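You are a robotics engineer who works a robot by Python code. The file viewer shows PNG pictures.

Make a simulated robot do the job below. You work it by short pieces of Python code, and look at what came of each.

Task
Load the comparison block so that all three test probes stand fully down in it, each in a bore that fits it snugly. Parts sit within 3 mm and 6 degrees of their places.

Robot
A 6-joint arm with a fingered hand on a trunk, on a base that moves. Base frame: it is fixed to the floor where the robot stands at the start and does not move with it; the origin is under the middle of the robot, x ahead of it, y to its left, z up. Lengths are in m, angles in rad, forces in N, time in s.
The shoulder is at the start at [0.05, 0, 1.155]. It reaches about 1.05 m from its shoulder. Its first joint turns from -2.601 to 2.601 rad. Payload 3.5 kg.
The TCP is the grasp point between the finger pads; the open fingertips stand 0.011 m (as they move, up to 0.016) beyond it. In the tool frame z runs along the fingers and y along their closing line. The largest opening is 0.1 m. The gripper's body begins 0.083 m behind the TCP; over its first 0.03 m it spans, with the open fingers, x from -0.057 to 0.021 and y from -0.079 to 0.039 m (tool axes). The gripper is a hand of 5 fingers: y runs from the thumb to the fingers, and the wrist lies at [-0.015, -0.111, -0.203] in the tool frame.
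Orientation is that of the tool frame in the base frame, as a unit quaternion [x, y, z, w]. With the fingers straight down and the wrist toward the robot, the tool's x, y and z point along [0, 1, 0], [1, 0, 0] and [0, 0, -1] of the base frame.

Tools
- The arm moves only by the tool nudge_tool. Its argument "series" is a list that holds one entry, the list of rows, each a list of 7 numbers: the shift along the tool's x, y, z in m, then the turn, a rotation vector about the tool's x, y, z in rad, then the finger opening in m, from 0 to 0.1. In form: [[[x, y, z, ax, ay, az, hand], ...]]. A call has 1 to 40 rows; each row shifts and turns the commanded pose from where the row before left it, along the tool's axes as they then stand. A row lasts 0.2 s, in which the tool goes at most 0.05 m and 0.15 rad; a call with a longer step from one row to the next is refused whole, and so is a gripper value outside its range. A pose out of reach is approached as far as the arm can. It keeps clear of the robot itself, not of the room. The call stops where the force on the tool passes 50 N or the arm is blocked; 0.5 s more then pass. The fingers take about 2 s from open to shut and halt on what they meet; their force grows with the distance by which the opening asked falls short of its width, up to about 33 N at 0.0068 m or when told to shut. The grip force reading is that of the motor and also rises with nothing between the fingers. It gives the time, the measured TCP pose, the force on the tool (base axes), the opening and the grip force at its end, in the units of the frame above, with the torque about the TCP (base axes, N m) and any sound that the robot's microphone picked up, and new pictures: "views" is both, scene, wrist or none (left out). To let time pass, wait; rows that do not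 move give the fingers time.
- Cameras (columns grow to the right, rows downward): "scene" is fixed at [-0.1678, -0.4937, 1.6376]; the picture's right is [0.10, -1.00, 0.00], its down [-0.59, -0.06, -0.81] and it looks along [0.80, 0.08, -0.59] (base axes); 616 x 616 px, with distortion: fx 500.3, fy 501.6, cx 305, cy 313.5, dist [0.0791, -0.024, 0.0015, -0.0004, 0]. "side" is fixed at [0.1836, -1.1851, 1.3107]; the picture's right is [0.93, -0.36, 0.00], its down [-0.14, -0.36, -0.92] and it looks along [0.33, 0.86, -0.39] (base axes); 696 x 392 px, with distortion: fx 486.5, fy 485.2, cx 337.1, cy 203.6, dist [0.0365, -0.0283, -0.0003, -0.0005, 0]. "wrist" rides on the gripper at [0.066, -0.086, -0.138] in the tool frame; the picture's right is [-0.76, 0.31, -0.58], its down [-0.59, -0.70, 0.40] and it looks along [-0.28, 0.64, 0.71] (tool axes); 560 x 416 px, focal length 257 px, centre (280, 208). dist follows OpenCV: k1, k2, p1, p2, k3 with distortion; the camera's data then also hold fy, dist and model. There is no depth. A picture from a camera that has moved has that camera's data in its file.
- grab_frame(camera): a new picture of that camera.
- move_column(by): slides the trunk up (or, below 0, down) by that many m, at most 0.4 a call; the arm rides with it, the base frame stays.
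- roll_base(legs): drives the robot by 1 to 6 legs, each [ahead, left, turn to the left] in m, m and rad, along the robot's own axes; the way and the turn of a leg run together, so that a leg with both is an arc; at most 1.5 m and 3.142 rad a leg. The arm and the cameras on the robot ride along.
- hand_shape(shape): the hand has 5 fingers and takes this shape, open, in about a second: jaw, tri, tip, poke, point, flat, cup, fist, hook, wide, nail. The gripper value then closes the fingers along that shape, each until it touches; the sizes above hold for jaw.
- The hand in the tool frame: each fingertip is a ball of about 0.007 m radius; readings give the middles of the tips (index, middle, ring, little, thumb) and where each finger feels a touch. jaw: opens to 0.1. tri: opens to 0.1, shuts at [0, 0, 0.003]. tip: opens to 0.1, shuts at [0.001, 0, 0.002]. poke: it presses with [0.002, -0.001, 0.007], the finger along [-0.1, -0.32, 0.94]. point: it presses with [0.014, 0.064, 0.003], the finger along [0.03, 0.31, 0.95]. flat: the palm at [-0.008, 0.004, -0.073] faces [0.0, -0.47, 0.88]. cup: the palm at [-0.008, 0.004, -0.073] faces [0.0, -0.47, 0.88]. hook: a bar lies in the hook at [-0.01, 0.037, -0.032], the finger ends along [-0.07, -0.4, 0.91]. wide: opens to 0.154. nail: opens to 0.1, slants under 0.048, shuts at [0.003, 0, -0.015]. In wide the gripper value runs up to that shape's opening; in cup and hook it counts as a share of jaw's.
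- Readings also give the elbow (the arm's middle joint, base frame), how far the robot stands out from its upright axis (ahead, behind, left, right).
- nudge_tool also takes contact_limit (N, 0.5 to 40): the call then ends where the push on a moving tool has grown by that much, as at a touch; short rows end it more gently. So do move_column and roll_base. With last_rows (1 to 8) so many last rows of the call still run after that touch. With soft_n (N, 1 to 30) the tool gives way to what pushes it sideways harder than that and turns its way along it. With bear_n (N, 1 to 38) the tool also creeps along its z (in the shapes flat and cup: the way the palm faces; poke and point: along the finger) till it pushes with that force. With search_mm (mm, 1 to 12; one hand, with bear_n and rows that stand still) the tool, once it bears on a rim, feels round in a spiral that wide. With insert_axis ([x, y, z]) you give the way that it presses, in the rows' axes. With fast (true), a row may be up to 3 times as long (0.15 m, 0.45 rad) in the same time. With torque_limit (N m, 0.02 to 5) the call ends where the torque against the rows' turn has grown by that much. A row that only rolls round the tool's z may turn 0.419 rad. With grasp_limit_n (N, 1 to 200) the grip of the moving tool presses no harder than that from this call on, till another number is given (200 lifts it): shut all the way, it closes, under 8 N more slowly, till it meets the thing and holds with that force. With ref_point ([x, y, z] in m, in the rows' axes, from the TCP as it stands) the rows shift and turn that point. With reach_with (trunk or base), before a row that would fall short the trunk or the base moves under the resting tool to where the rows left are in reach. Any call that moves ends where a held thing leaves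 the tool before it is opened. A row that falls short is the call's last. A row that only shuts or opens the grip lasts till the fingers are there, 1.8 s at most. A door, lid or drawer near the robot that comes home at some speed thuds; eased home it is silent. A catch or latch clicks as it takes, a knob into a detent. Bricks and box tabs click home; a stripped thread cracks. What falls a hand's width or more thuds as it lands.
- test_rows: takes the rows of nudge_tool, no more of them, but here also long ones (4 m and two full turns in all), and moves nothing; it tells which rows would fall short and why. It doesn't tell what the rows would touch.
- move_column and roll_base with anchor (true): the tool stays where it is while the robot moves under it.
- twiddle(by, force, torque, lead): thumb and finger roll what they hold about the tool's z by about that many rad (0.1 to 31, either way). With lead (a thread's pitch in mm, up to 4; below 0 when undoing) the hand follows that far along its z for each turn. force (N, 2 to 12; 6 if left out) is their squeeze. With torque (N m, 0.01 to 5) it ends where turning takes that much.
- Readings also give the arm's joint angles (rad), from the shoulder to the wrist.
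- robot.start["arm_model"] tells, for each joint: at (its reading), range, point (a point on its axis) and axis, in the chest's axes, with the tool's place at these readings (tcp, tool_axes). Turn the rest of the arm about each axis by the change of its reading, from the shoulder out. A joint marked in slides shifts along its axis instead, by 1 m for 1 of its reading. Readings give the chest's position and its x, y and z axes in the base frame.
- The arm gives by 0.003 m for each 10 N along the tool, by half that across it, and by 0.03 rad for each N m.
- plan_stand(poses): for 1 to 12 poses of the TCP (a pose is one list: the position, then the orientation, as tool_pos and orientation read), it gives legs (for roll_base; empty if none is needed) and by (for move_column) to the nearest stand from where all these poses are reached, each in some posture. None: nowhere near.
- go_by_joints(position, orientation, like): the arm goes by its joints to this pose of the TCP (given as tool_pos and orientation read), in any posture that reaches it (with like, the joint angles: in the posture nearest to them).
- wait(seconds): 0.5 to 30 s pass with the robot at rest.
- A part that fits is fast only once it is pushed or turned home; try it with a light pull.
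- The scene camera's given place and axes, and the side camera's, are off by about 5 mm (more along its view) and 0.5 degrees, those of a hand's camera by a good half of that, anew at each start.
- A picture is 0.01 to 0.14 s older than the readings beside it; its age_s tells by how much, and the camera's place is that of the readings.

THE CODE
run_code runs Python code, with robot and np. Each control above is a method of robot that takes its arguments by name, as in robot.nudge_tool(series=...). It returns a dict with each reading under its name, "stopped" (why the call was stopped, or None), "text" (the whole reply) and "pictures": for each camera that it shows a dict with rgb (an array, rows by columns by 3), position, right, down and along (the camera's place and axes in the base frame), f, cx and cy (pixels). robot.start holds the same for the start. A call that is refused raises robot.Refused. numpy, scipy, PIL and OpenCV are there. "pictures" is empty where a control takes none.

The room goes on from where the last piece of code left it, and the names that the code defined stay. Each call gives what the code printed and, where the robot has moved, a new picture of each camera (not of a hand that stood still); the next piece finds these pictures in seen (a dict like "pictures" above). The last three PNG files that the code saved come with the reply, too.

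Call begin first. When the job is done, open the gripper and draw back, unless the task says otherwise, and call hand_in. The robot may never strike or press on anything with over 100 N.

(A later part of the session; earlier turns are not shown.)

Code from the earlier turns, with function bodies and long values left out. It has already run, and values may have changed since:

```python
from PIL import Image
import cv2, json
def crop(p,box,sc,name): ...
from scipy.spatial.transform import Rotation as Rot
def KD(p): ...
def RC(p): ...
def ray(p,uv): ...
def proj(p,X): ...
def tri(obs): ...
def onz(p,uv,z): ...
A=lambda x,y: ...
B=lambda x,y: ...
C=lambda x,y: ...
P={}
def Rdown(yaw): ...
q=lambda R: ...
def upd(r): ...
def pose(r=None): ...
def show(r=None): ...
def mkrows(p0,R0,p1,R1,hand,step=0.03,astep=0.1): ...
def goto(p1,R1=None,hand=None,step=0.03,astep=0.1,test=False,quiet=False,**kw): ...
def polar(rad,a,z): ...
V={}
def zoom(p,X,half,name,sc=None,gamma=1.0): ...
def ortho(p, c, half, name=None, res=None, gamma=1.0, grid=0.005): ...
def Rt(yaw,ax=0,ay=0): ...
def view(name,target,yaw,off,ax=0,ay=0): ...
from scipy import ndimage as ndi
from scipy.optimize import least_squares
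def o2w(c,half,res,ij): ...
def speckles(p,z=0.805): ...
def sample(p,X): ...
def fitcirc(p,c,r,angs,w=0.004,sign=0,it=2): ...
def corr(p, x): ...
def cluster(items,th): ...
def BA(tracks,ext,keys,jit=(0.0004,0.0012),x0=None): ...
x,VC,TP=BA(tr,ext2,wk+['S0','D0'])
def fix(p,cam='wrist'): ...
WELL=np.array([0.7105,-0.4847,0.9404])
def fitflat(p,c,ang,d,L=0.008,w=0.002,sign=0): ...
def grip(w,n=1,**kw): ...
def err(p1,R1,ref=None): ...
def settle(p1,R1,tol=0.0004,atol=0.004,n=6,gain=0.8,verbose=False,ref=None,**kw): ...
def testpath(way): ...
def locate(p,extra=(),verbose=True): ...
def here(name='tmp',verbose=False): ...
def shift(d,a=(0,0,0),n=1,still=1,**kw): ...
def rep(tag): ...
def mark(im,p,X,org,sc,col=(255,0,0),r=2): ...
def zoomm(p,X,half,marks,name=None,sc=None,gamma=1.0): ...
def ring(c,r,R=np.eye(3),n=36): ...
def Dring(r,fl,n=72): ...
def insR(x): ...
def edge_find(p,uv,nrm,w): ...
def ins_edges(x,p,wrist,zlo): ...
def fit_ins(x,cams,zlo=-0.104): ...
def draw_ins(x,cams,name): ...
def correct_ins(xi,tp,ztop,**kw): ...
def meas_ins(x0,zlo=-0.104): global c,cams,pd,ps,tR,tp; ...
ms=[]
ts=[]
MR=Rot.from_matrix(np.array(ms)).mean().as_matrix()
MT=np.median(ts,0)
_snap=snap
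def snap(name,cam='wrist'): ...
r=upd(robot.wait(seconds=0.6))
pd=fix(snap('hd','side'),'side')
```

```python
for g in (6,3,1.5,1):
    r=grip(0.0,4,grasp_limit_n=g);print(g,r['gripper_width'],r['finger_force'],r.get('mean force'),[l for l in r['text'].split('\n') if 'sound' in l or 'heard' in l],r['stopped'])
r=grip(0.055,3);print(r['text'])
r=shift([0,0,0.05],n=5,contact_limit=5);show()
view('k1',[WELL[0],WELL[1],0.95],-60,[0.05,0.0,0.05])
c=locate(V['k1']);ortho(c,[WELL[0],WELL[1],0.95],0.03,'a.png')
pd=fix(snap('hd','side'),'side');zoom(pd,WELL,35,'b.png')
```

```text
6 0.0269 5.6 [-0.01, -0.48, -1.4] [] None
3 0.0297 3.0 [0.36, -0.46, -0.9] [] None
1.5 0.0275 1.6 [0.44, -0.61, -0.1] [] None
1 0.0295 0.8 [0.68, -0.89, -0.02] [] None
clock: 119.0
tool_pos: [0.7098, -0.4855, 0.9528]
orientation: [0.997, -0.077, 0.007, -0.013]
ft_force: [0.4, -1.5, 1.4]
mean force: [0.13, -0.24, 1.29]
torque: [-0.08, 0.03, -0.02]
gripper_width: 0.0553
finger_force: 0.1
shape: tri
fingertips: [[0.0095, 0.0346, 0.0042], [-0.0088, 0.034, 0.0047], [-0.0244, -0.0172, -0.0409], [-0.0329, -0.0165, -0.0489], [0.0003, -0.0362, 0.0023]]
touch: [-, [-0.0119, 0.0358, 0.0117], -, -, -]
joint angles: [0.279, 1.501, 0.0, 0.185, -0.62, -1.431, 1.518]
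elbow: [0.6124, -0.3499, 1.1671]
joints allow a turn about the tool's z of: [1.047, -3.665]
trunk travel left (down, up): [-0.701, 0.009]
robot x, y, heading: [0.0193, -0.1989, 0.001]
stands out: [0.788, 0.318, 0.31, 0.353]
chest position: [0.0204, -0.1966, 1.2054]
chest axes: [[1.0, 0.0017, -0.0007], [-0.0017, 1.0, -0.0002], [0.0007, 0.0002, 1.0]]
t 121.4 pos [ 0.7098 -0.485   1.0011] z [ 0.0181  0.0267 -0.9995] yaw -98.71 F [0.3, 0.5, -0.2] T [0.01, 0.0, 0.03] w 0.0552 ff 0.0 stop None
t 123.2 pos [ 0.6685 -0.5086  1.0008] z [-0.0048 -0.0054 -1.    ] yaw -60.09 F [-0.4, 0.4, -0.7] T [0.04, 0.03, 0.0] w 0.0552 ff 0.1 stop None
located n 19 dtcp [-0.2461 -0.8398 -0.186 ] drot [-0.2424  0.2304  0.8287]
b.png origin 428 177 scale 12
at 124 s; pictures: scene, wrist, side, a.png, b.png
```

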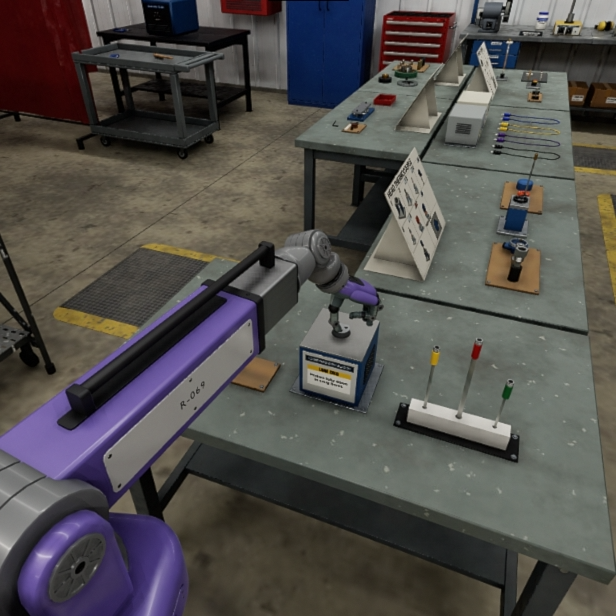

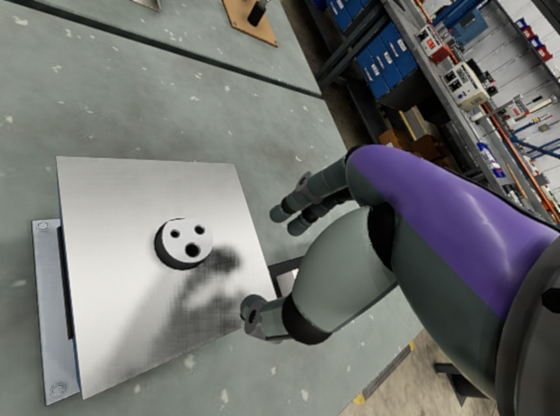

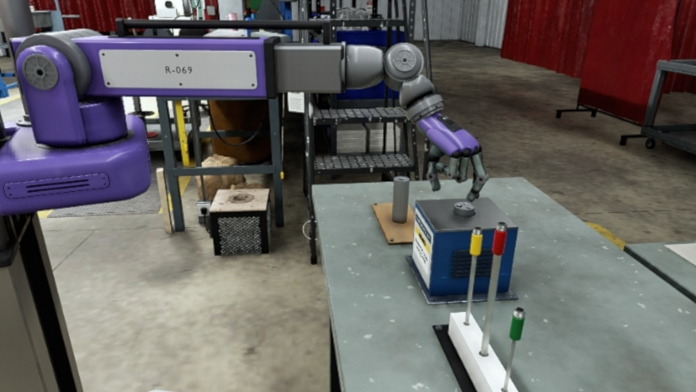

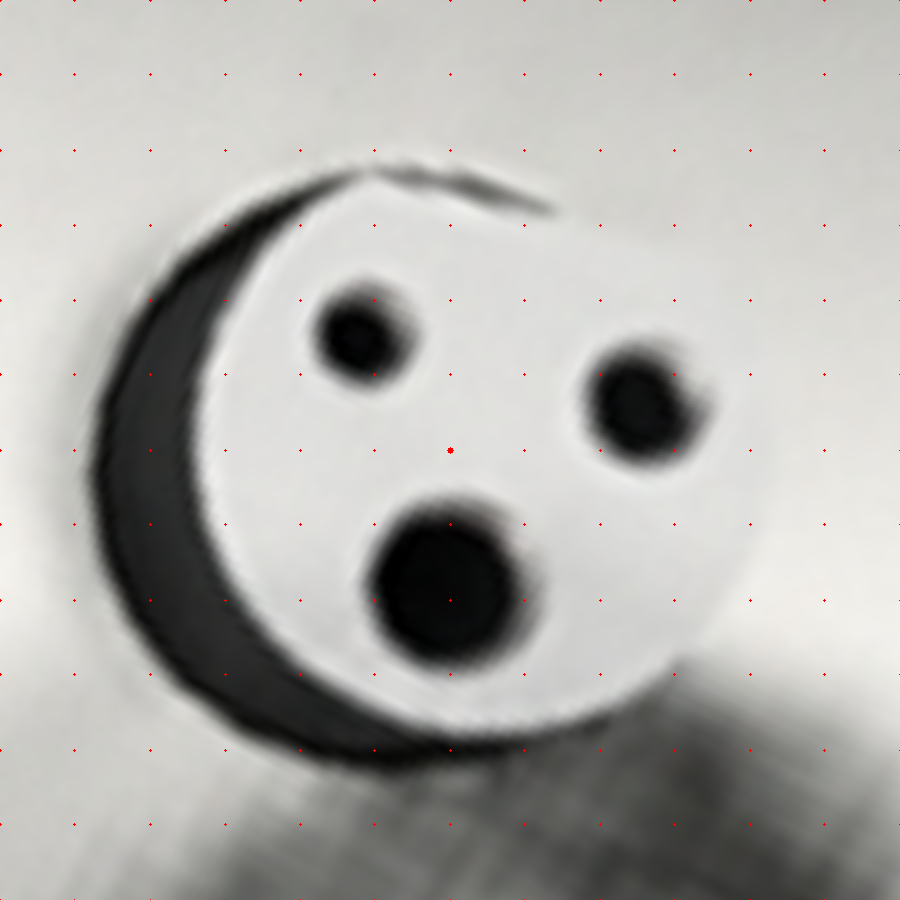

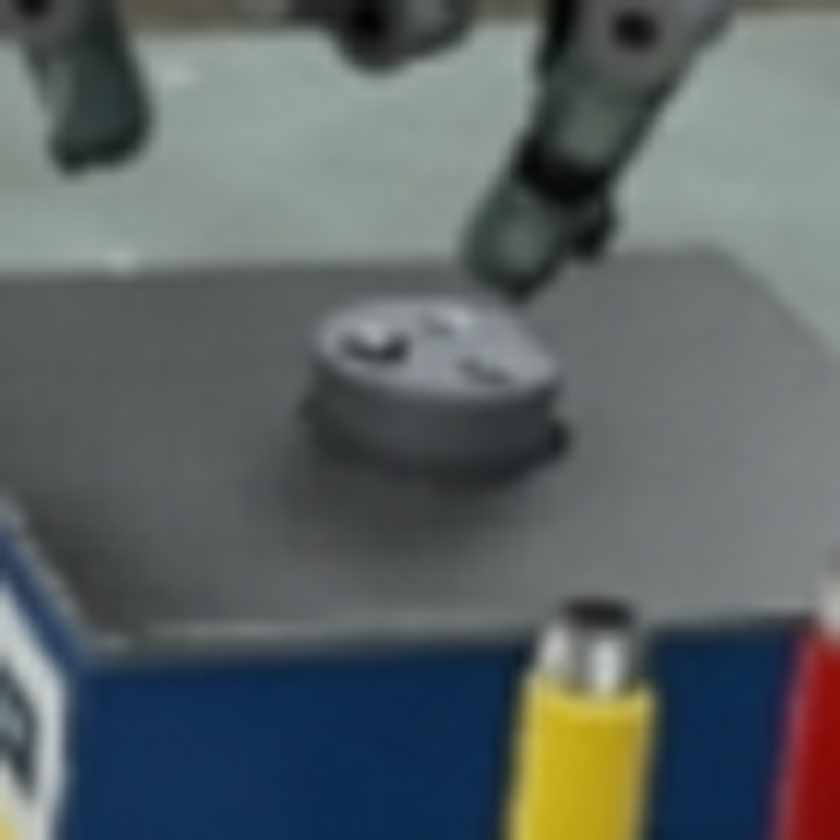

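```python
T0=np.array([WELL[0],WELL[1],0.953])
def polar2(r,a): return np.array([r*np.cos(np.radians(a)),r*np.sin(np.radians(a)),0])
BO={'r':(polar2(0.0095,164.8),0.0053),'y':(polar2(0.0105,-77.7),0.0038),'g':(polar2(0.0108,47.8),0.003)}
def bores(keys,T0):
    out={}
    L={k:locate(V[k],verbose=False) for k in keys}
    for n,(o,r) in BO.items():
        ob=[];rs=[]
        for k in keys:
            cc,rr,e=fitcirc(L[k],T0+o,r,np.arange(0,360,10),w=0.0025,sign=1);ob.append((L[k],proj(L[k],cc)));rs.append(round(rr*2000,1))
        out[n],e=tri(ob);print(n,out[n],e,rs)
    return out,L
view('k2',T0,-25,[0.07,-0.01,0.04],ax=20)
view('k3',T0,20,[0.05,0.0,0.05])
view('k4',T0,-25,[0.06,0.01,0.06],ay=-20)
b1,L=bores(['k1','k2','k3','k4'],T0)
Image.fromarray(np.hstack([ortho(L[k],T0,0.025,res=0.05/400) for k in L])).save('a.png')
R=Rt(-25);goto(T0+[0,0,0.03],R);grip(0.008,2,grasp_limit_n=20)
r=shift([0,0,-0.03],n=15,contact_limit=10);print(r['text'])
r=upd(robot.wait(seconds=0.6));show();print(r['mean force'])
shift([0,0,0.04],n=4);grip(0.055,2)
```

```text
t 125.8 pos [ 0.7008 -0.5604  0.9871] z [-0.3112  0.147  -0.9389] yaw -24.85 F [0.0, -0.4, -0.1] T [-0.01, 0.03, 0.0] w 0.0552 ff 0.0 stop None
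t 128.5 pos [ 0.7281 -0.5309  1.004 ] z [ 0.0016 -0.0011 -1.    ] yaw 20.11 F [0.0, 0.9, 0.3] T [-0.02, -0.01, 0.01] w 0.0552 ff 0.1 stop None
t 131.8 pos [ 0.687  -0.5118  1.0295] z [-0.1404 -0.3112 -0.9399] yaw -24.99 F [-0.3, -0.3, 0.2] T [0.0, -0.03, -0.03] w 0.0552 ff 0.0 stop None
r [ 0.701  -0.4828  0.9539] [0.0004, 0.0002, 0.0007, 0.0001] [np.float64(10.1), np.float64(11.7), np.float64(11.2), np.float64(9.8)]
y [ 0.7126 -0.4955  0.954 ] [0.0004, 0.0006, 0.0004, 0.0005] [np.float64(8.0), np.float64(7.3), np.float64(6.9), np.float64(6.2)]
g [ 0.7173 -0.4771  0.9543] [0.0003, 0.0003, 0.0005, 0.0004] [np.float64(6.6), np.float64(6.9), np.float64(6.3), np.float64(4.7)]
t 133.6 pos [ 0.7107 -0.4849  0.9838] z [-0.0022  0.0034 -1.    ] yaw -25.0 F [-0.4, -0.5, 0.5] T [-0.01, -0.02, -0.02] w 0.0552 ff 0.0 stop None
clock: 138.6
tool_pos: [0.7101, -0.4847, 0.9658]
orientation: [0.843, 0.537, 0.0, -0.002]
ft_force: [0.2, -0.6, 0.7]
torque: [-0.02, -0.01, 0.0]
gripper_width: 0.007
finger_force: 16.3
shape: tri
fingertips: [[0.0083, 0.0098, 0.0027], [-0.0094, 0.005, 0.0005], [-0.0242, -0.0173, -0.0448], [-0.0329, -0.0174, -0.0545], [0.0011, 0.0017, -0.0016]]
joint angles: [0.449, 1.508, 0.0, 0.112, 0.01, -0.866, -0.012]
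elbow: [0.5115, -0.4106, 1.1737]
joints allow a turn about the tool's z of: [2.269, -2.269]
trunk travel left (down, up): [-0.701, 0.009]
robot x, y, heading: [0.0193, -0.1989, 0.001]
stands out: [0.732, 0.318, 0.31, 0.355]
chest position: [0.0204, -0.1968, 1.2052]
chest axes: [[1.0, 0.0017, -0.0007], [-0.0017, 1.0, 0.0], [0.0007, 0.0, 1.0]]
stopped in row 13: the force on the tool changed by as much as was asked; the commanded pose now lies on the row's line, as far along as the tool got
t 139.2 pos [ 0.7104 -0.4841  0.9657] z [-0.0022  0.0034 -1.    ] yaw -25.0 F [0.5, 0.5, 2.2] T [-0.01, 0.03, 0.0] w 0.0109 ff 0.1 stop None
[-0.03, 0.08, 0.16]
at 142 s; pictures: scene, wrist, side, a.png
```

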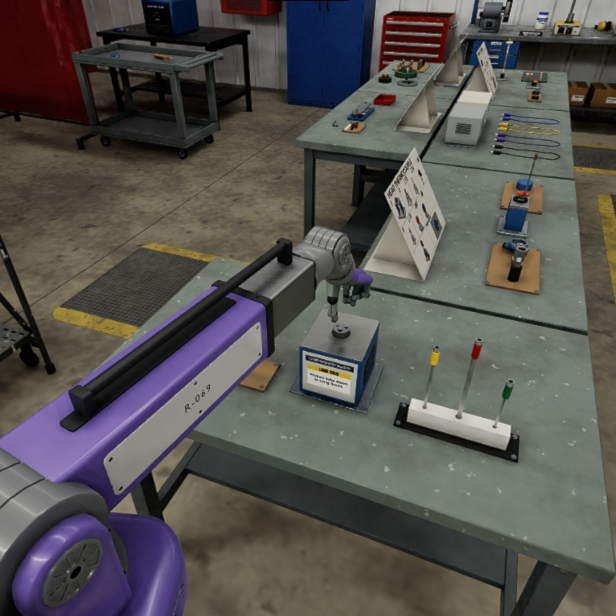

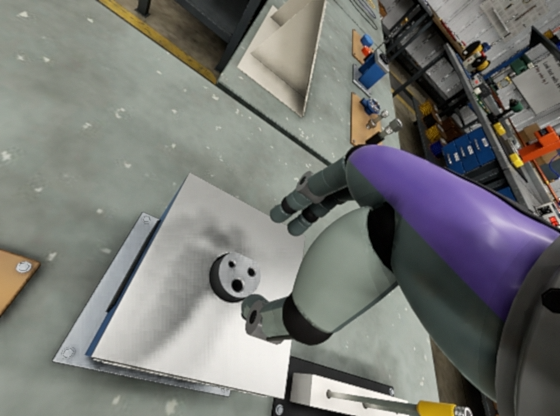

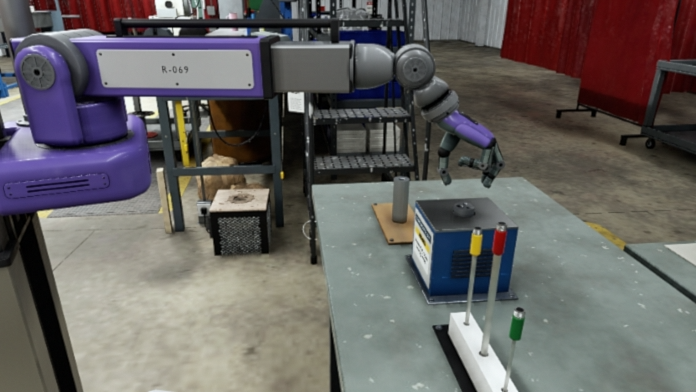

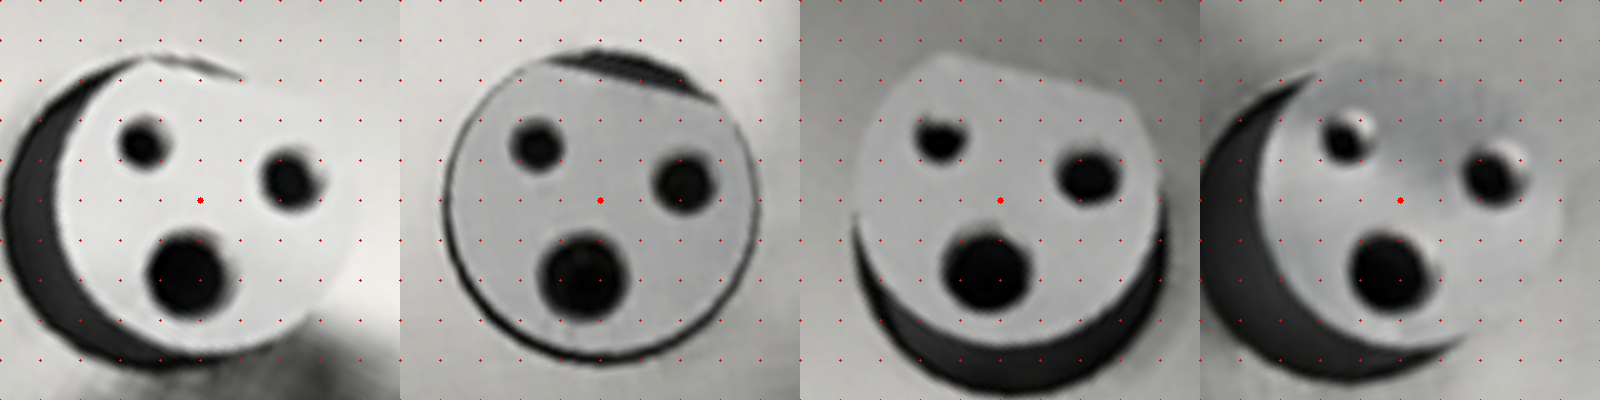

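```python
T0=np.array([WELL[0],WELL[1],0.955])
view('k5',T0,-25,[0.07,-0.01,0.04],ax=20)
view('k6',T0,-25,[0.03,0.0,0.04])
b2,L=bores(['k5','k6'],T0)
for k in L: print(k,fitcirc(L[k],T0,0.0189,np.arange(120,240,4),w=0.0012,sign=-1))
# well floor
p=VC['w1']
t=[]
for z in (0.835,0.845,0.855):
    im=ortho(p,[WELL[0],WELL[1],z],0.03,res=0.0001,gamma=0.45,grid=0).copy()
    for a in np.radians(np.arange(0,360,8)): cv2.circle(im,(int(299.5+194*np.cos(a)),int(299.5+194*np.sin(a))),1,(255,0,0),-1)
    t.append(im)
    print(z,fitcirc(p,[WELL[0],WELL[1],z],0.0194,np.arange(165,275,4),w=0.002,sign=-1))
Image.fromarray(np.hstack(t)).save('a.png')
Image.fromarray(np.hstack([ortho(L[k],T0,0.025,res=0.05/700) for k in L])).save('b.png')
```

```text
t 143.3 pos [ 0.7014 -0.5592  0.9895] z [-0.3099  0.1458 -0.9395] yaw -25.03 F [-0.9, 0.3, 0.8] T [0.0, 0.04, -0.01] w 0.055 ff 0.1 stop None
t 145.2 pos [ 0.6974 -0.512   0.9939] z [-0.0028  0.0006 -1.    ] yaw -25.0 F [-0.2, -0.5, 0.0] T [0.01, 0.01, 0.0] w 0.055 ff 0.1 stop None
r [ 0.7004 -0.4821  0.9547] [0.0001, 0.0001] [np.float64(10.8), np.float64(9.7)]
y [ 0.7121 -0.4944  0.9549] [0.0, 0.0] [np.float64(7.4), np.float64(6.4)]
g [ 0.717  -0.4765  0.9539] [0.0002, 0.0002] [np.float64(6.7), np.float64(4.9)]
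k5 (array([ 0.71  , -0.4845,  0.955 ]), np.float64(0.018696657630468027), np.float64(3.87954223917894e-05))
k6 (array([ 0.71  , -0.4847,  0.955 ]), np.float64(0.018638571730264834), np.float64(5.6039809731168316e-05))
0.835 (array([ 0.71  , -0.4851,  0.835 ]), np.float64(0.019032880167796723), np.float64(3.937733223598888e-05))
0.845 (array([ 0.7099, -0.4853,  0.845 ]), np.float64(0.018400144858249493), np.float64(3.719257578991414e-05))
0.855 (array([ 0.7098, -0.4854,  0.855 ]), np.float64(0.01770275653206209), np.float64(4.6290212481904514e-05))
at 146 s; pictures: scene, wrist, side, a.png, b.png
```

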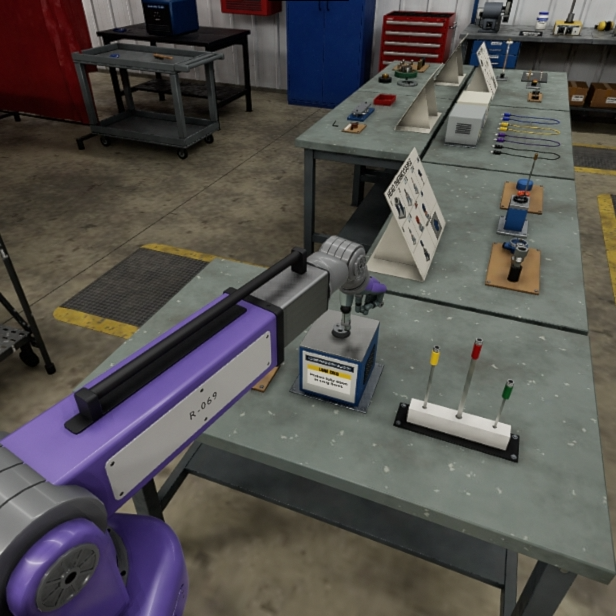

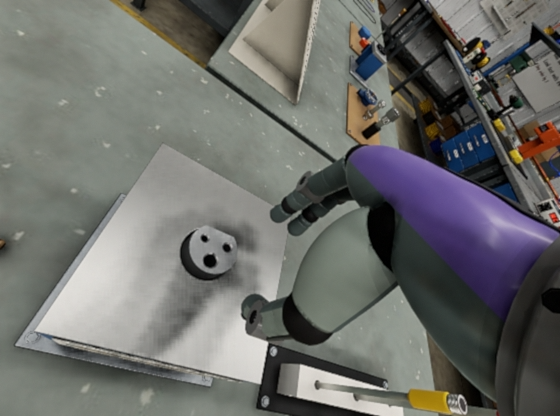

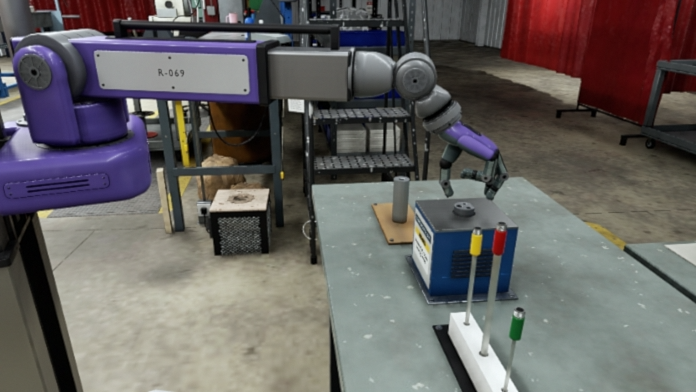

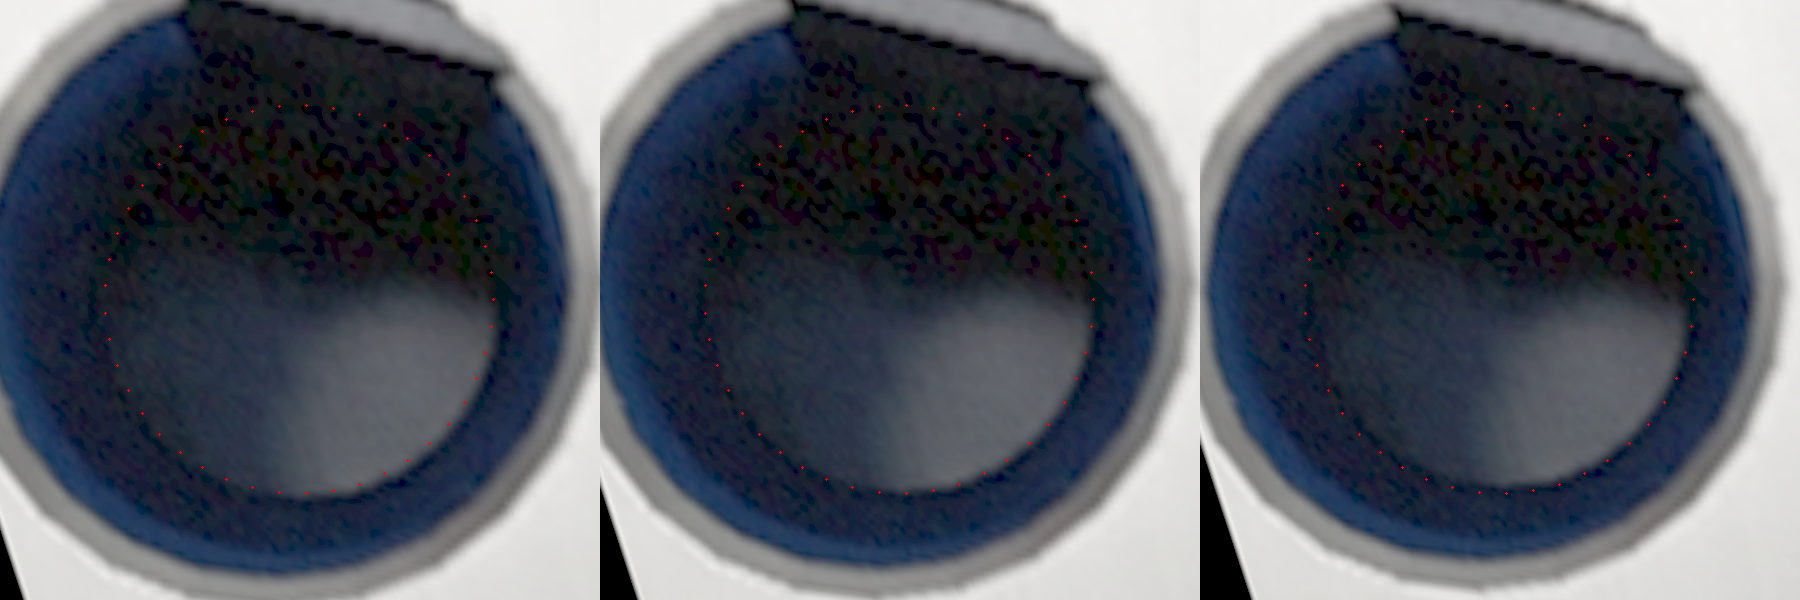

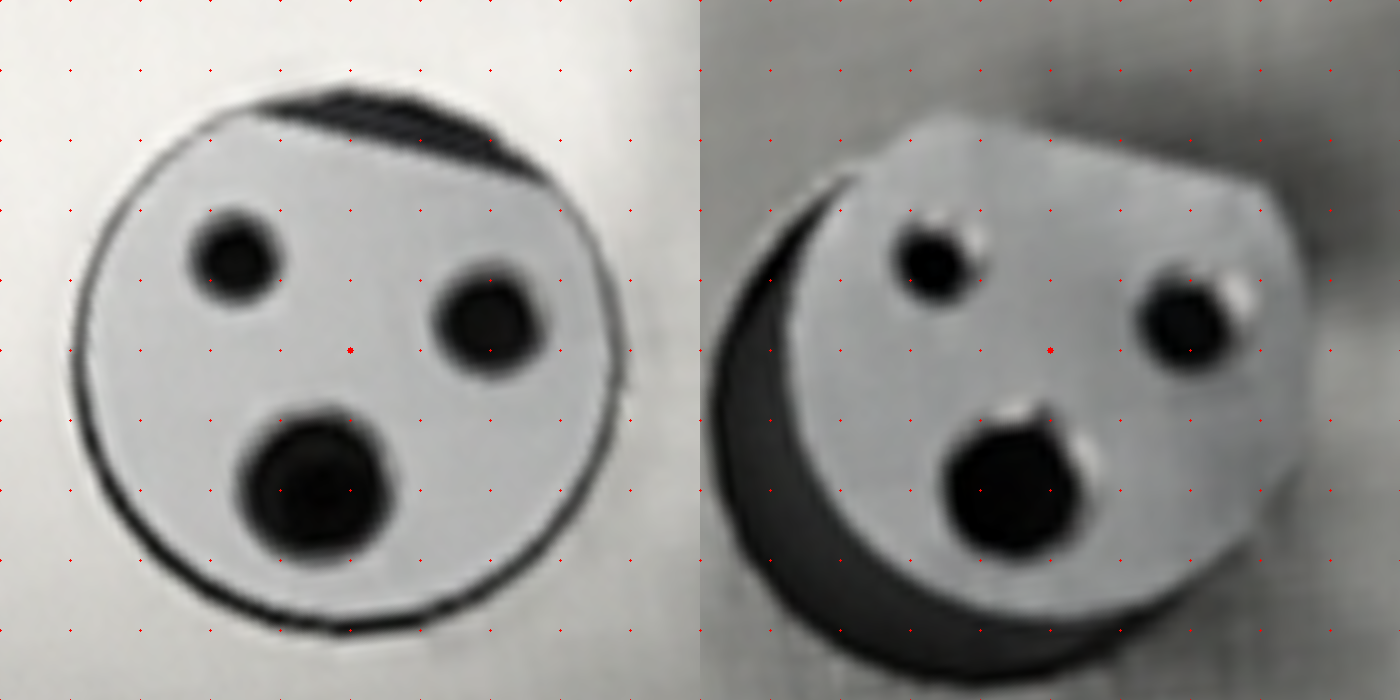

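```python
BORE={'r':np.array([0.7003,-0.4821,0.955]),'y':np.array([0.7120,-0.4945,0.955]),'g':np.array([0.7168,-0.4764,0.955])}
p,R=pose();goto([p[0],p[1],1.12],Rt(-25))
grip(0.04,2)
goto([0.62,-0.72,1.12],Rt(-25));upd(robot.wait(seconds=0.5));snap('p1')
goto([0.555,-0.85,1.12],Rt(-15));upd(robot.wait(seconds=0.5));snap('p2')
goto([0.555,-0.85,1.02],Rt(-15),contact_limit=4);upd(robot.wait(seconds=0.5));snap('p3')
Image.fromarray(np.hstack([V[k]['rgb'] for k in('p1','p2','p3')])).save('a.png')
ps=fix(snap('ps','scene'),'scene');pd=fix(snap('pd','side'),'side')
```

```text
t 147.1 pos [ 0.698  -0.5123  1.1191] z [ 0.0051  0.0032 -1.    ] yaw -25.01 F [0.4, -0.3, 0.2] T [0.02, -0.01, 0.0] w 0.055 ff 0.1 stop None
t 150.8 pos [ 0.6193 -0.719   1.1238] z [-0.0034 -0.0022 -1.    ] yaw -24.91 F [0.1, 0.5, 0.1] T [0.0, -0.02, -0.01] w 0.0402 ff 0.0 stop None
t 153.5 pos [ 0.5588 -0.8499  1.1177] z [-0.0024  0.0032 -1.    ] yaw -15.11 F [0.3, -0.9, -0.4] T [0.0, -0.01, 0.01] w 0.0402 ff 0.0 stop None
t 158.3 pos [ 0.554  -0.8507  1.0221] z [-0.0024  0.0032 -1.    ] yaw -15.11 F [-0.4, -0.2, 0.8] T [0.0, 0.02, 0.05] w 0.0402 ff 0.0 stop None
at 159 s; pictures: scene, wrist, side, a.png
```

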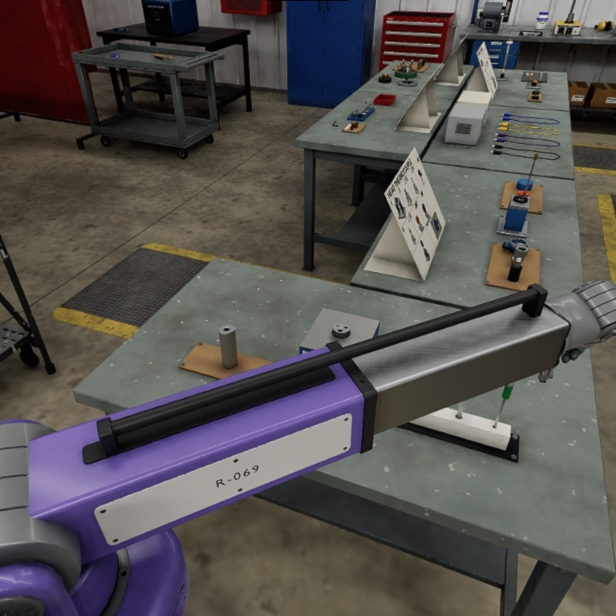

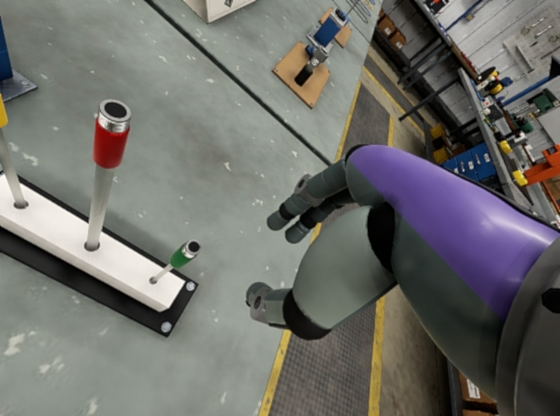

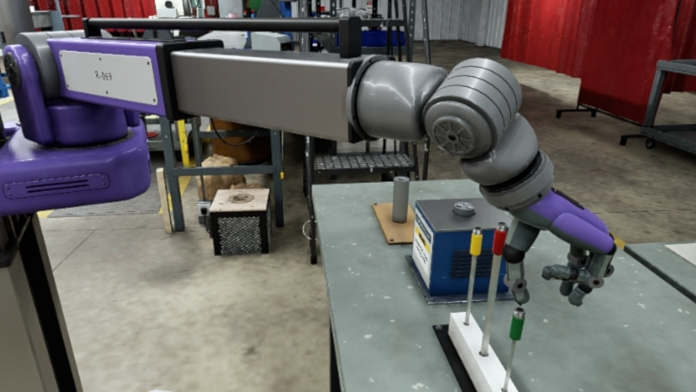

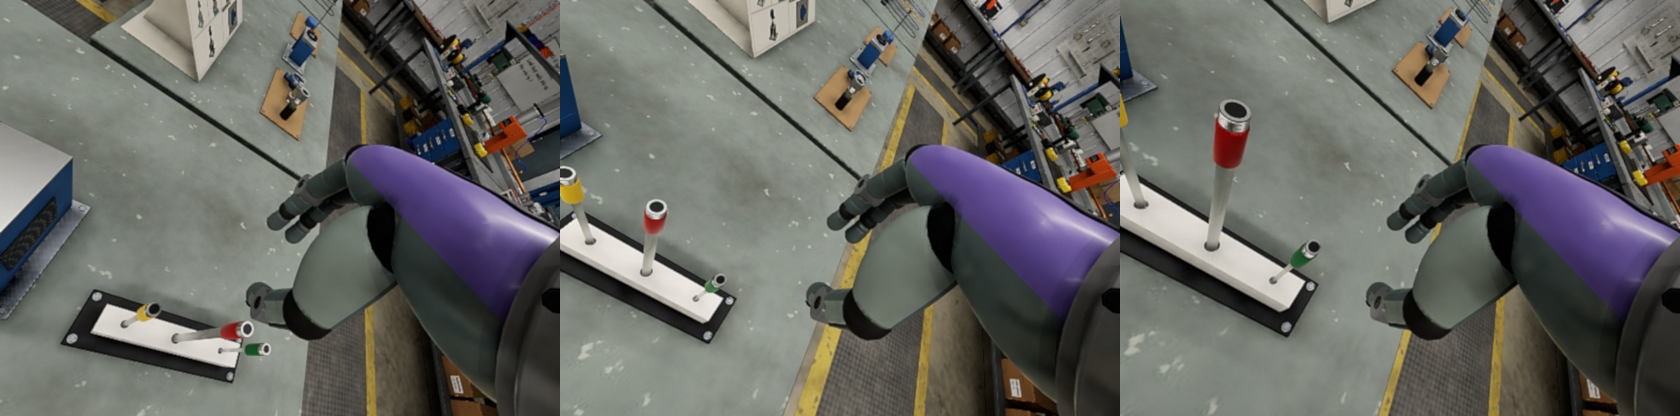

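```python
def prR(x): return Rot.from_rotvec([x[3],x[4],0]).as_matrix()
def sil(x,p,zs,r):
    # silhouette points of a cylinder, zs measured down from the top
    ax=prR(x)[:,2];c=x[:3]-np.outer(zs,ax)
    v=p['position']-c;v-=np.outer(v@ax,ax);d=np.linalg.norm(v,axis=1,keepdims=True);v/=d
    n=np.cross(ax,v);k=r/d
    return [c+r*(sg*n*np.sqrt(1-k*k)+v*k) for sg in (1,-1)]
def pair_find(p,x,zs,r,w,dw=0.0):
    # find both edges jointly; returns the midline offset and width in px
    a,b=[proj(p,s_).reshape(-1,2) for s_ in sil(x,p,zs,r)]
    ax=prR(x)[:,2];c=x[:3]-np.outer(zs,ax)
    t=proj(p,c+ax*0.001).reshape(-1,2)-proj(p,c).reshape(-1,2);t/=np.linalg.norm(t,axis=1,keepdims=True);n=np.c_[-t[:,1],t[:,0]]
    m=(a+b)/2;h=np.abs(((a-b)*n).sum(1))/2
    g=p['rgb'].astype(float)/255;res=[]
    for i in range(len(zs)):
        W=h[i]+w+dw+1;tt=np.arange(-W,W,0.05)
        Pn=m[i]+tt[:,None,None]*n[i]+np.array([-1,0,1])[None,:,None]*t[i]
        s_=np.stack([ndi.map_coordinates(g[...,k],[Pn[...,1],Pn[...,0]],order=3,mode='nearest').mean(1) for k in range(3)],-1)
        gm=ndi.gaussian_filter1d(np.linalg.norm(np.gradient(s_,axis=0),axis=-1),3)*20
        o=np.arange(-w,w,0.05);best=(-1,0,0)
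        for hh in (np.arange(-dw,dw+1e-6,0.05)+h[i]):
            sc=np.sqrt(np.interp(o-hh,tt,gm)*np.interp(o+hh,tt,gm));j=sc.argmax()
            if sc[j]>best[0]: best=(sc[j],o[j],hh)
        res.append(best)
    res=np.array(res);return m+res[:,1:2]*n,n,res[:,0],res[:,2]/h*r
def top_find(p,x):
    cc,rr,e=fitcirc(p,x[:3],0.0042,np.arange(0,360,12),w=0.002,sign=1);return proj(p,cc),rr
def fit_probe(x,rs,segs,tops=(),rh=0.007,z0=None,ws=(4,2,1.2),verbose=True):
    x=np.array(x,float);x0=x.copy()
    for w in ws:
        ob=[]
        for p,hz,sz in segs:
            for zs,r in ((hz,rh),(sz,rs)):
                if zs is None: continue
                zs=np.linspace(zs[0],zs[1],max(4,int((zs[1]-zs[0])/0.005)))
                m,n,sc,_=pair_find(p,x,zs,r,w);ob.append((p,zs,r,m,n,np.clip(sc/0.06,0,1)))
        def f(x):
            r_=[(x[2:3]-x0[2])/0.003*0.3]
            for p,zs,r,m,n,wt in ob:
                a,b=[proj(p,s_) for s_ in sil(x,p,zs,r)];r_.append((((a+b)/2-m)*n).sum(1)*wt)
            for p,uv in tops: r_.append((proj(p,x[:3])-uv)*1.5)
            return np.concatenate(r_)
        sol=least_squares(f,x,x_scale=[.001]*3+[.01]*2,loss='cauchy',f_scale=0.3);x=sol.x
    if verbose: print('top',x[:3],'tilt deg',np.degrees(x[3:5]),'res',round(float(np.median(np.abs(sol.fun))),3))
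    return x
def draw_probe(x,rs,L,p,half,sc,zc=None,extra=()):
    ax=prR(x)[:,2]
    mk=sil(x,p,np.linspace(0.011,0.04,6),0.007)+sil(x,p,np.linspace(0.045,L,14),rs)+[ring(x[:3],0.006,prR(x),12),ring(x[:3]-ax*L,rs,prR(x),8)]+list(extra)
    return zoomm(p,x[:3]-ax*(L/2 if zc is None else zc),half,mk,sc=sc)
LP={k:locate(V[k]) for k in('p1','p2','p3')}
PR={};RS={'g':0.0023,'y':0.0033,'r':0.0048};VIS={'g':0.12,'y':0.16,'r':0.2}
for n in 'gyr':
    x0=np.r_[P[n+'top'],0,0];sg=[(VC['S0'],(0.014,0.036),(0.055,VIS[n]-0.01)),(VC['D0'],(0.014,0.036),(0.05,VIS[n]-0.015))]
    wv={'g':['p3'],'y':['p1'],'r':['p2','p3']}[n]
    sg+=[(LP[k],(0.02,0.036),(0.075,VIS[n]-0.01)) for k in wv]
    tops=[(LP[k],top_find(LP[k],x0)[0]) for k in ({'g':['p1','p3'],'y':['p1'],'r':['p1','p2','p3']}[n])]
    PR[n]=fit_probe(x0,RS[n],sg,tops)
    for p,a,b in sg:
        print('   stem dia',np.median(pair_find(p,PR[n],np.linspace(*b,15),RS[n],0.8,1.0)[3])*2000,'handle',np.median(pair_find(p,PR[n],np.linspace(*a,6),0.007,0.8,1.5)[3])*2000)
Image.fromarray(np.hstack([draw_probe(PR['g'],RS['g'],0.125,LP['p3'],40,10),draw_probe(PR['r'],RS['r'],0.205,LP['p3'],100,4)])).save('a.png')
```

```text
located n 23 dtcp [0.7636 0.1686 0.5597] drot [-0.0048 -0.2848  0.0614]
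located n 22 dtcp [-0.0653  0.3281 -0.0476] drot [0.3044 0.5716 1.4279]
located n 16 dtcp [0.3938 0.7096 0.3731] drot [ 1.1331 -0.8659 -1.5314]
top [ 0.5619 -0.8091  0.971 ] tilt deg [1.0391 0.3755] res 0.109
   stem dia 4.424711506210871 handle 13.402665314536575
   stem dia 4.826054083637225 handle 13.221687076830001
   stem dia 4.703959480053287 handle 13.18625600569855
top [ 0.5976 -0.6712  1.0106] tilt deg [-0.0827 -0.0545] res 0.104
   stem dia 5.827818191650736 handle 13.907271460420638
   stem dia 6.600000000000002 handle 14.82845464642967
   stem dia 6.150362447411215 handle 14.000443668311616
top [ 0.5791 -0.7391  1.0513] tilt deg [ 0.1079 -0.2175] res 0.11
   stem dia 9.237483747432838 handle 12.963412777136366
   stem dia 9.600000000000001 handle 15.081101879581364
   stem dia 9.854474703426783 handle 13.274629204901451
   stem dia 9.723570653841376 handle 13.407872873624699
at 159 s; pictures: a.png
```

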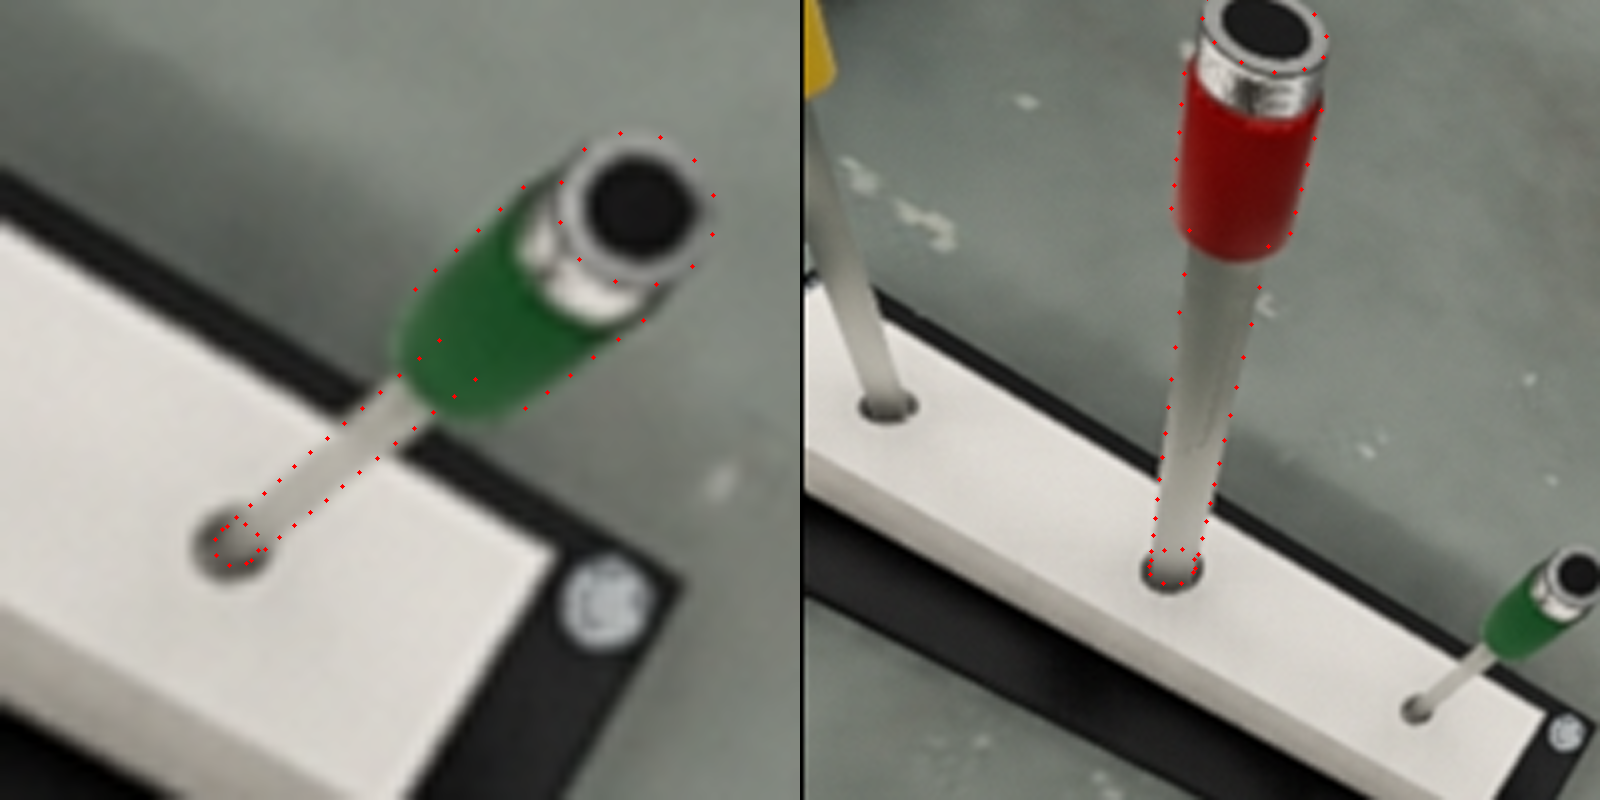

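```python
RH=0.0066
def approach(n,Rg,depth=0.015,yoff=0.0012):
    x=PR[n];G=x[:3]-prR(x)[:,2]*depth-Rg@np.array([0,yoff,0])
    goto(G+[0,0,0.04],Rg,step=0.015,contact_limit=4)
    c=here(verbose=True);d=G-c['tool'][0];print('to go',d*1000)
    shift(d,Rot.from_matrix(Rg@c['tool'][1].T).as_rotvec(),n=5,still=2,contact_limit=3);show()
    c=here(verbose=True);print('left',(G-c['tool'][0])*1000)
    return G,c
Rg=Rt(-15)
G,c=approach('g',Rg)
pd=fix(snap('pd','side'),'side')
Image.fromarray(np.hstack([draw_probe(PR['g'],RS['g'],0.125,c,60,7,zc=0.03),draw_probe(PR['g'],RS['g'],0.125,pd,60,7,zc=0.0)])).save('a.png')
```

```text
t 161.4 pos [ 0.5608 -0.8094  0.9954] z [ 0.0065 -0.0051 -1.    ] yaw -14.38 F [0.3, -0.7, -0.8] T [-0.01, 0.01, 0.03] w 0.0402 ff 0.0 stop None
located n 13 dtcp [0.5423 1.1606 0.1973] drot [ 0.5179 -0.3556 -0.0457]
to go [ -0.418    0.8953 -39.1917]
t 163.6 pos [ 0.5588 -0.807   0.9553] z [ 0.0016  0.0012 -1.    ] yaw -15.27 F [-0.6, -0.3, -0.3] T [-0.03, -0.02, 0.02] w 0.0402 ff 0.1 stop None
located n 9 dtcp [ 0.3277  0.7892 -0.079 ] drot [ 0.4324  0.6929 -0.7242]
left [-0.204  -2.1543  0.2297]
at 164 s; pictures: scene, wrist, side, a.png
```

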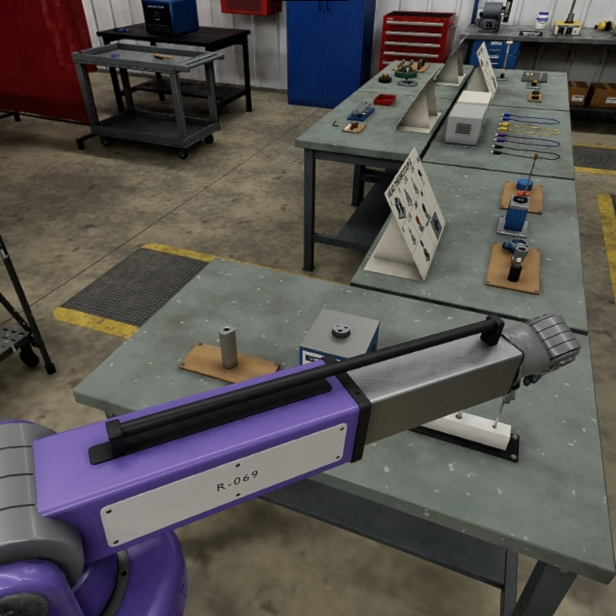

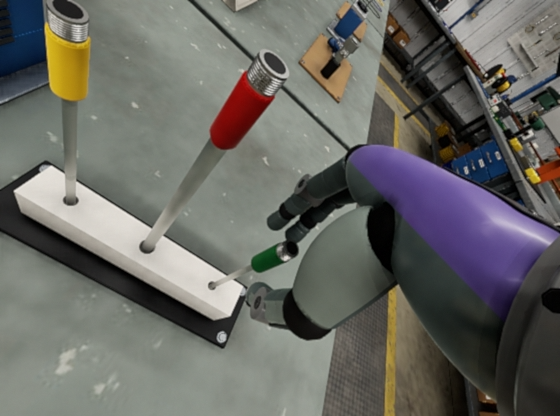

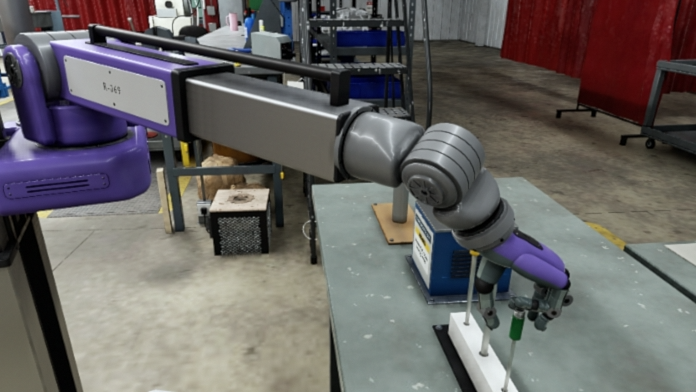

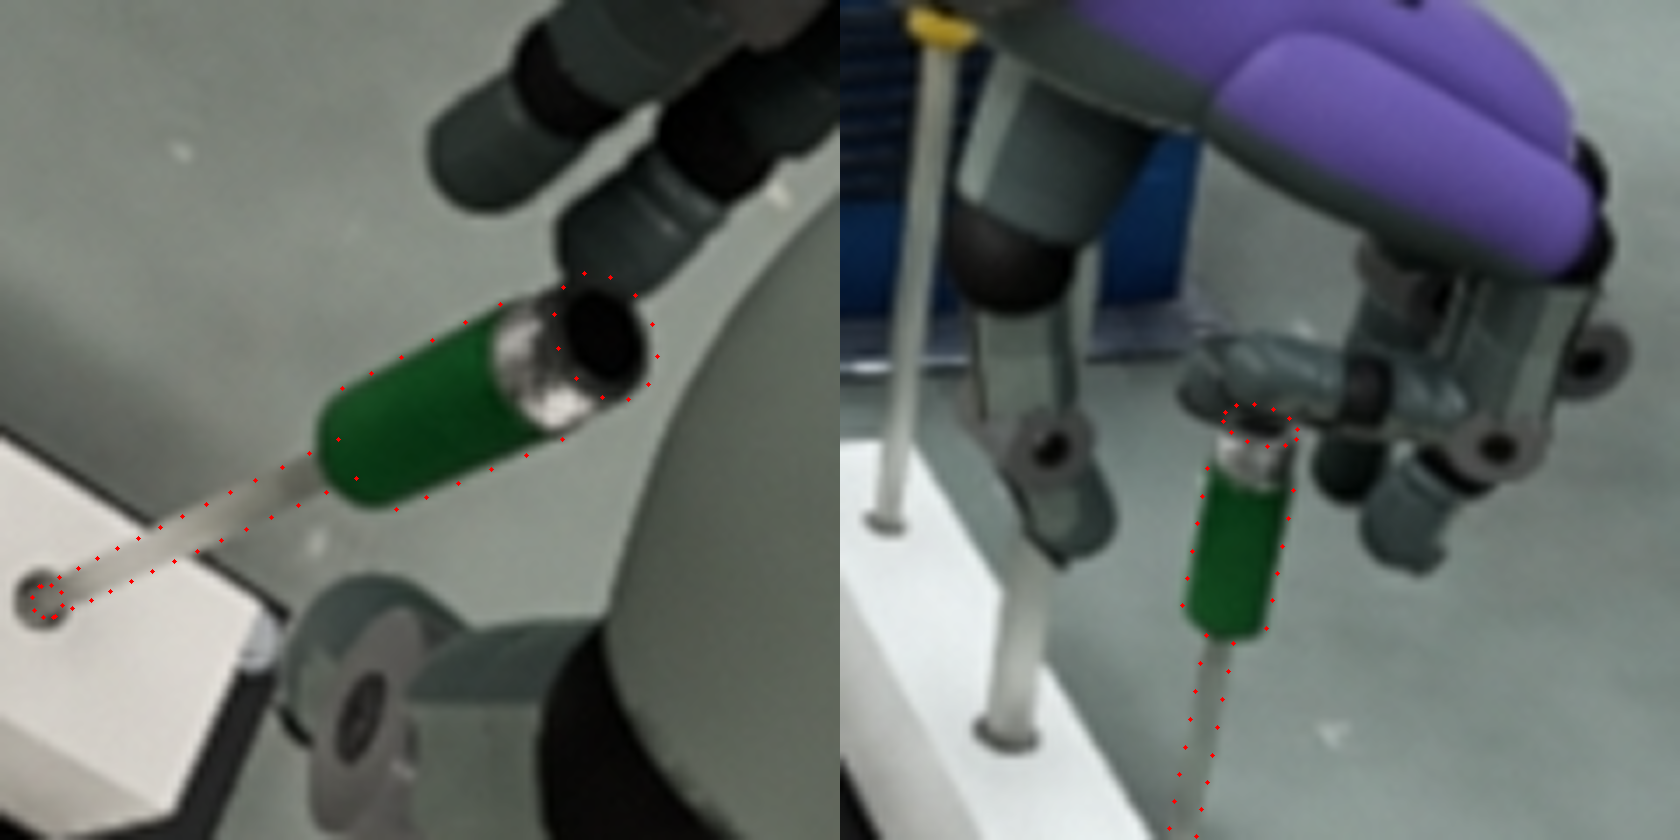

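```python
shift([0,-0.0012,0],still=2);c=here(verbose=True);print('left',(G-c['tool'][0])*1000)
r=grip(0.024,2)
r=grip(0.0,2,grasp_limit_n=5);print(r['gripper_width'],r['finger_force'],r['fingertips'],r.get('touch'))
r=grip(0.0,4,grasp_limit_n=10);print(r['text'])
c=here(verbose=True);pd=fix(snap('pd','side'),'side')
Image.fromarray(np.hstack([draw_probe(PR['g'],RS['g'],0.125,c,60,7,zc=0.03),draw_probe(PR['g'],RS['g'],0.125,pd,60,7,zc=0.0)])).save('a.png')
```

```text
located n 9 dtcp [ 0.9929 -0.2198  0.6115] drot [-0.2984 -1.189   0.3914]
left [ 0.3932 -0.3991 -0.5016]
0.009 3.6 [[0.0086, 0.0134, 0.0031], [-0.0089, 0.0087, 0.0028], [-0.0232, -0.0173, -0.0459], [-0.0336, -0.0173, -0.0532], [0.0, -0.0113, 0.0017]] [[0.0053, 0.0078, 0.0029], [-0.0036, 0.0053, 0.0036], None, None, [0.0003, -0.0036, 0.0021]]
clock: 168.3
tool_pos: [0.5592, -0.8082, 0.9553]
orientation: [0.795, 0.607, 0.001, 0.0]
ft_force: [0.4, -0.5, 0.7]
mean force: [-0.12, 0.01, -0.12]
torque: [-0.01, -0.02, 0.01]
gripper_width: 0.0081
finger_force: 8.2
shape: tri
fingertips: [[0.0086, 0.0134, 0.0031], [-0.0087, 0.0067, 0.0032], [-0.0227, -0.0203, -0.0534], [-0.032, -0.016, -0.0613], [0.0005, -0.0088, 0.0018]]
touch: [[0.0063, 0.009, 0.0032], [-0.0044, 0.0047, 0.0025], -, -, [0.0013, -0.0039, 0.003]]
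joint angles: [1.009, 1.504, 0.0, 0.227, 0.49, -1.052, -0.89]
elbow: [0.3936, -0.709, 1.1662]
joints allow a turn about the tool's z of: [2.443, -1.047]
trunk travel left (down, up): [-0.701, 0.009]
robot x, y, heading: [0.0193, -0.1989, 0.001]
stands out: [0.582, 0.318, 0.31, 0.678]
chest position: [0.0199, -0.1979, 1.2066]
chest axes: [[1.0, 0.0017, -0.0004], [-0.0017, 1.0, 0.0008], [0.0004, -0.0008, 1.0]]
located n 9 dtcp [ 1.075  -0.2003  0.5252] drot [-0.427  -1.038   0.4703]
at 168 s; pictures: scene, wrist, side, a.png
```

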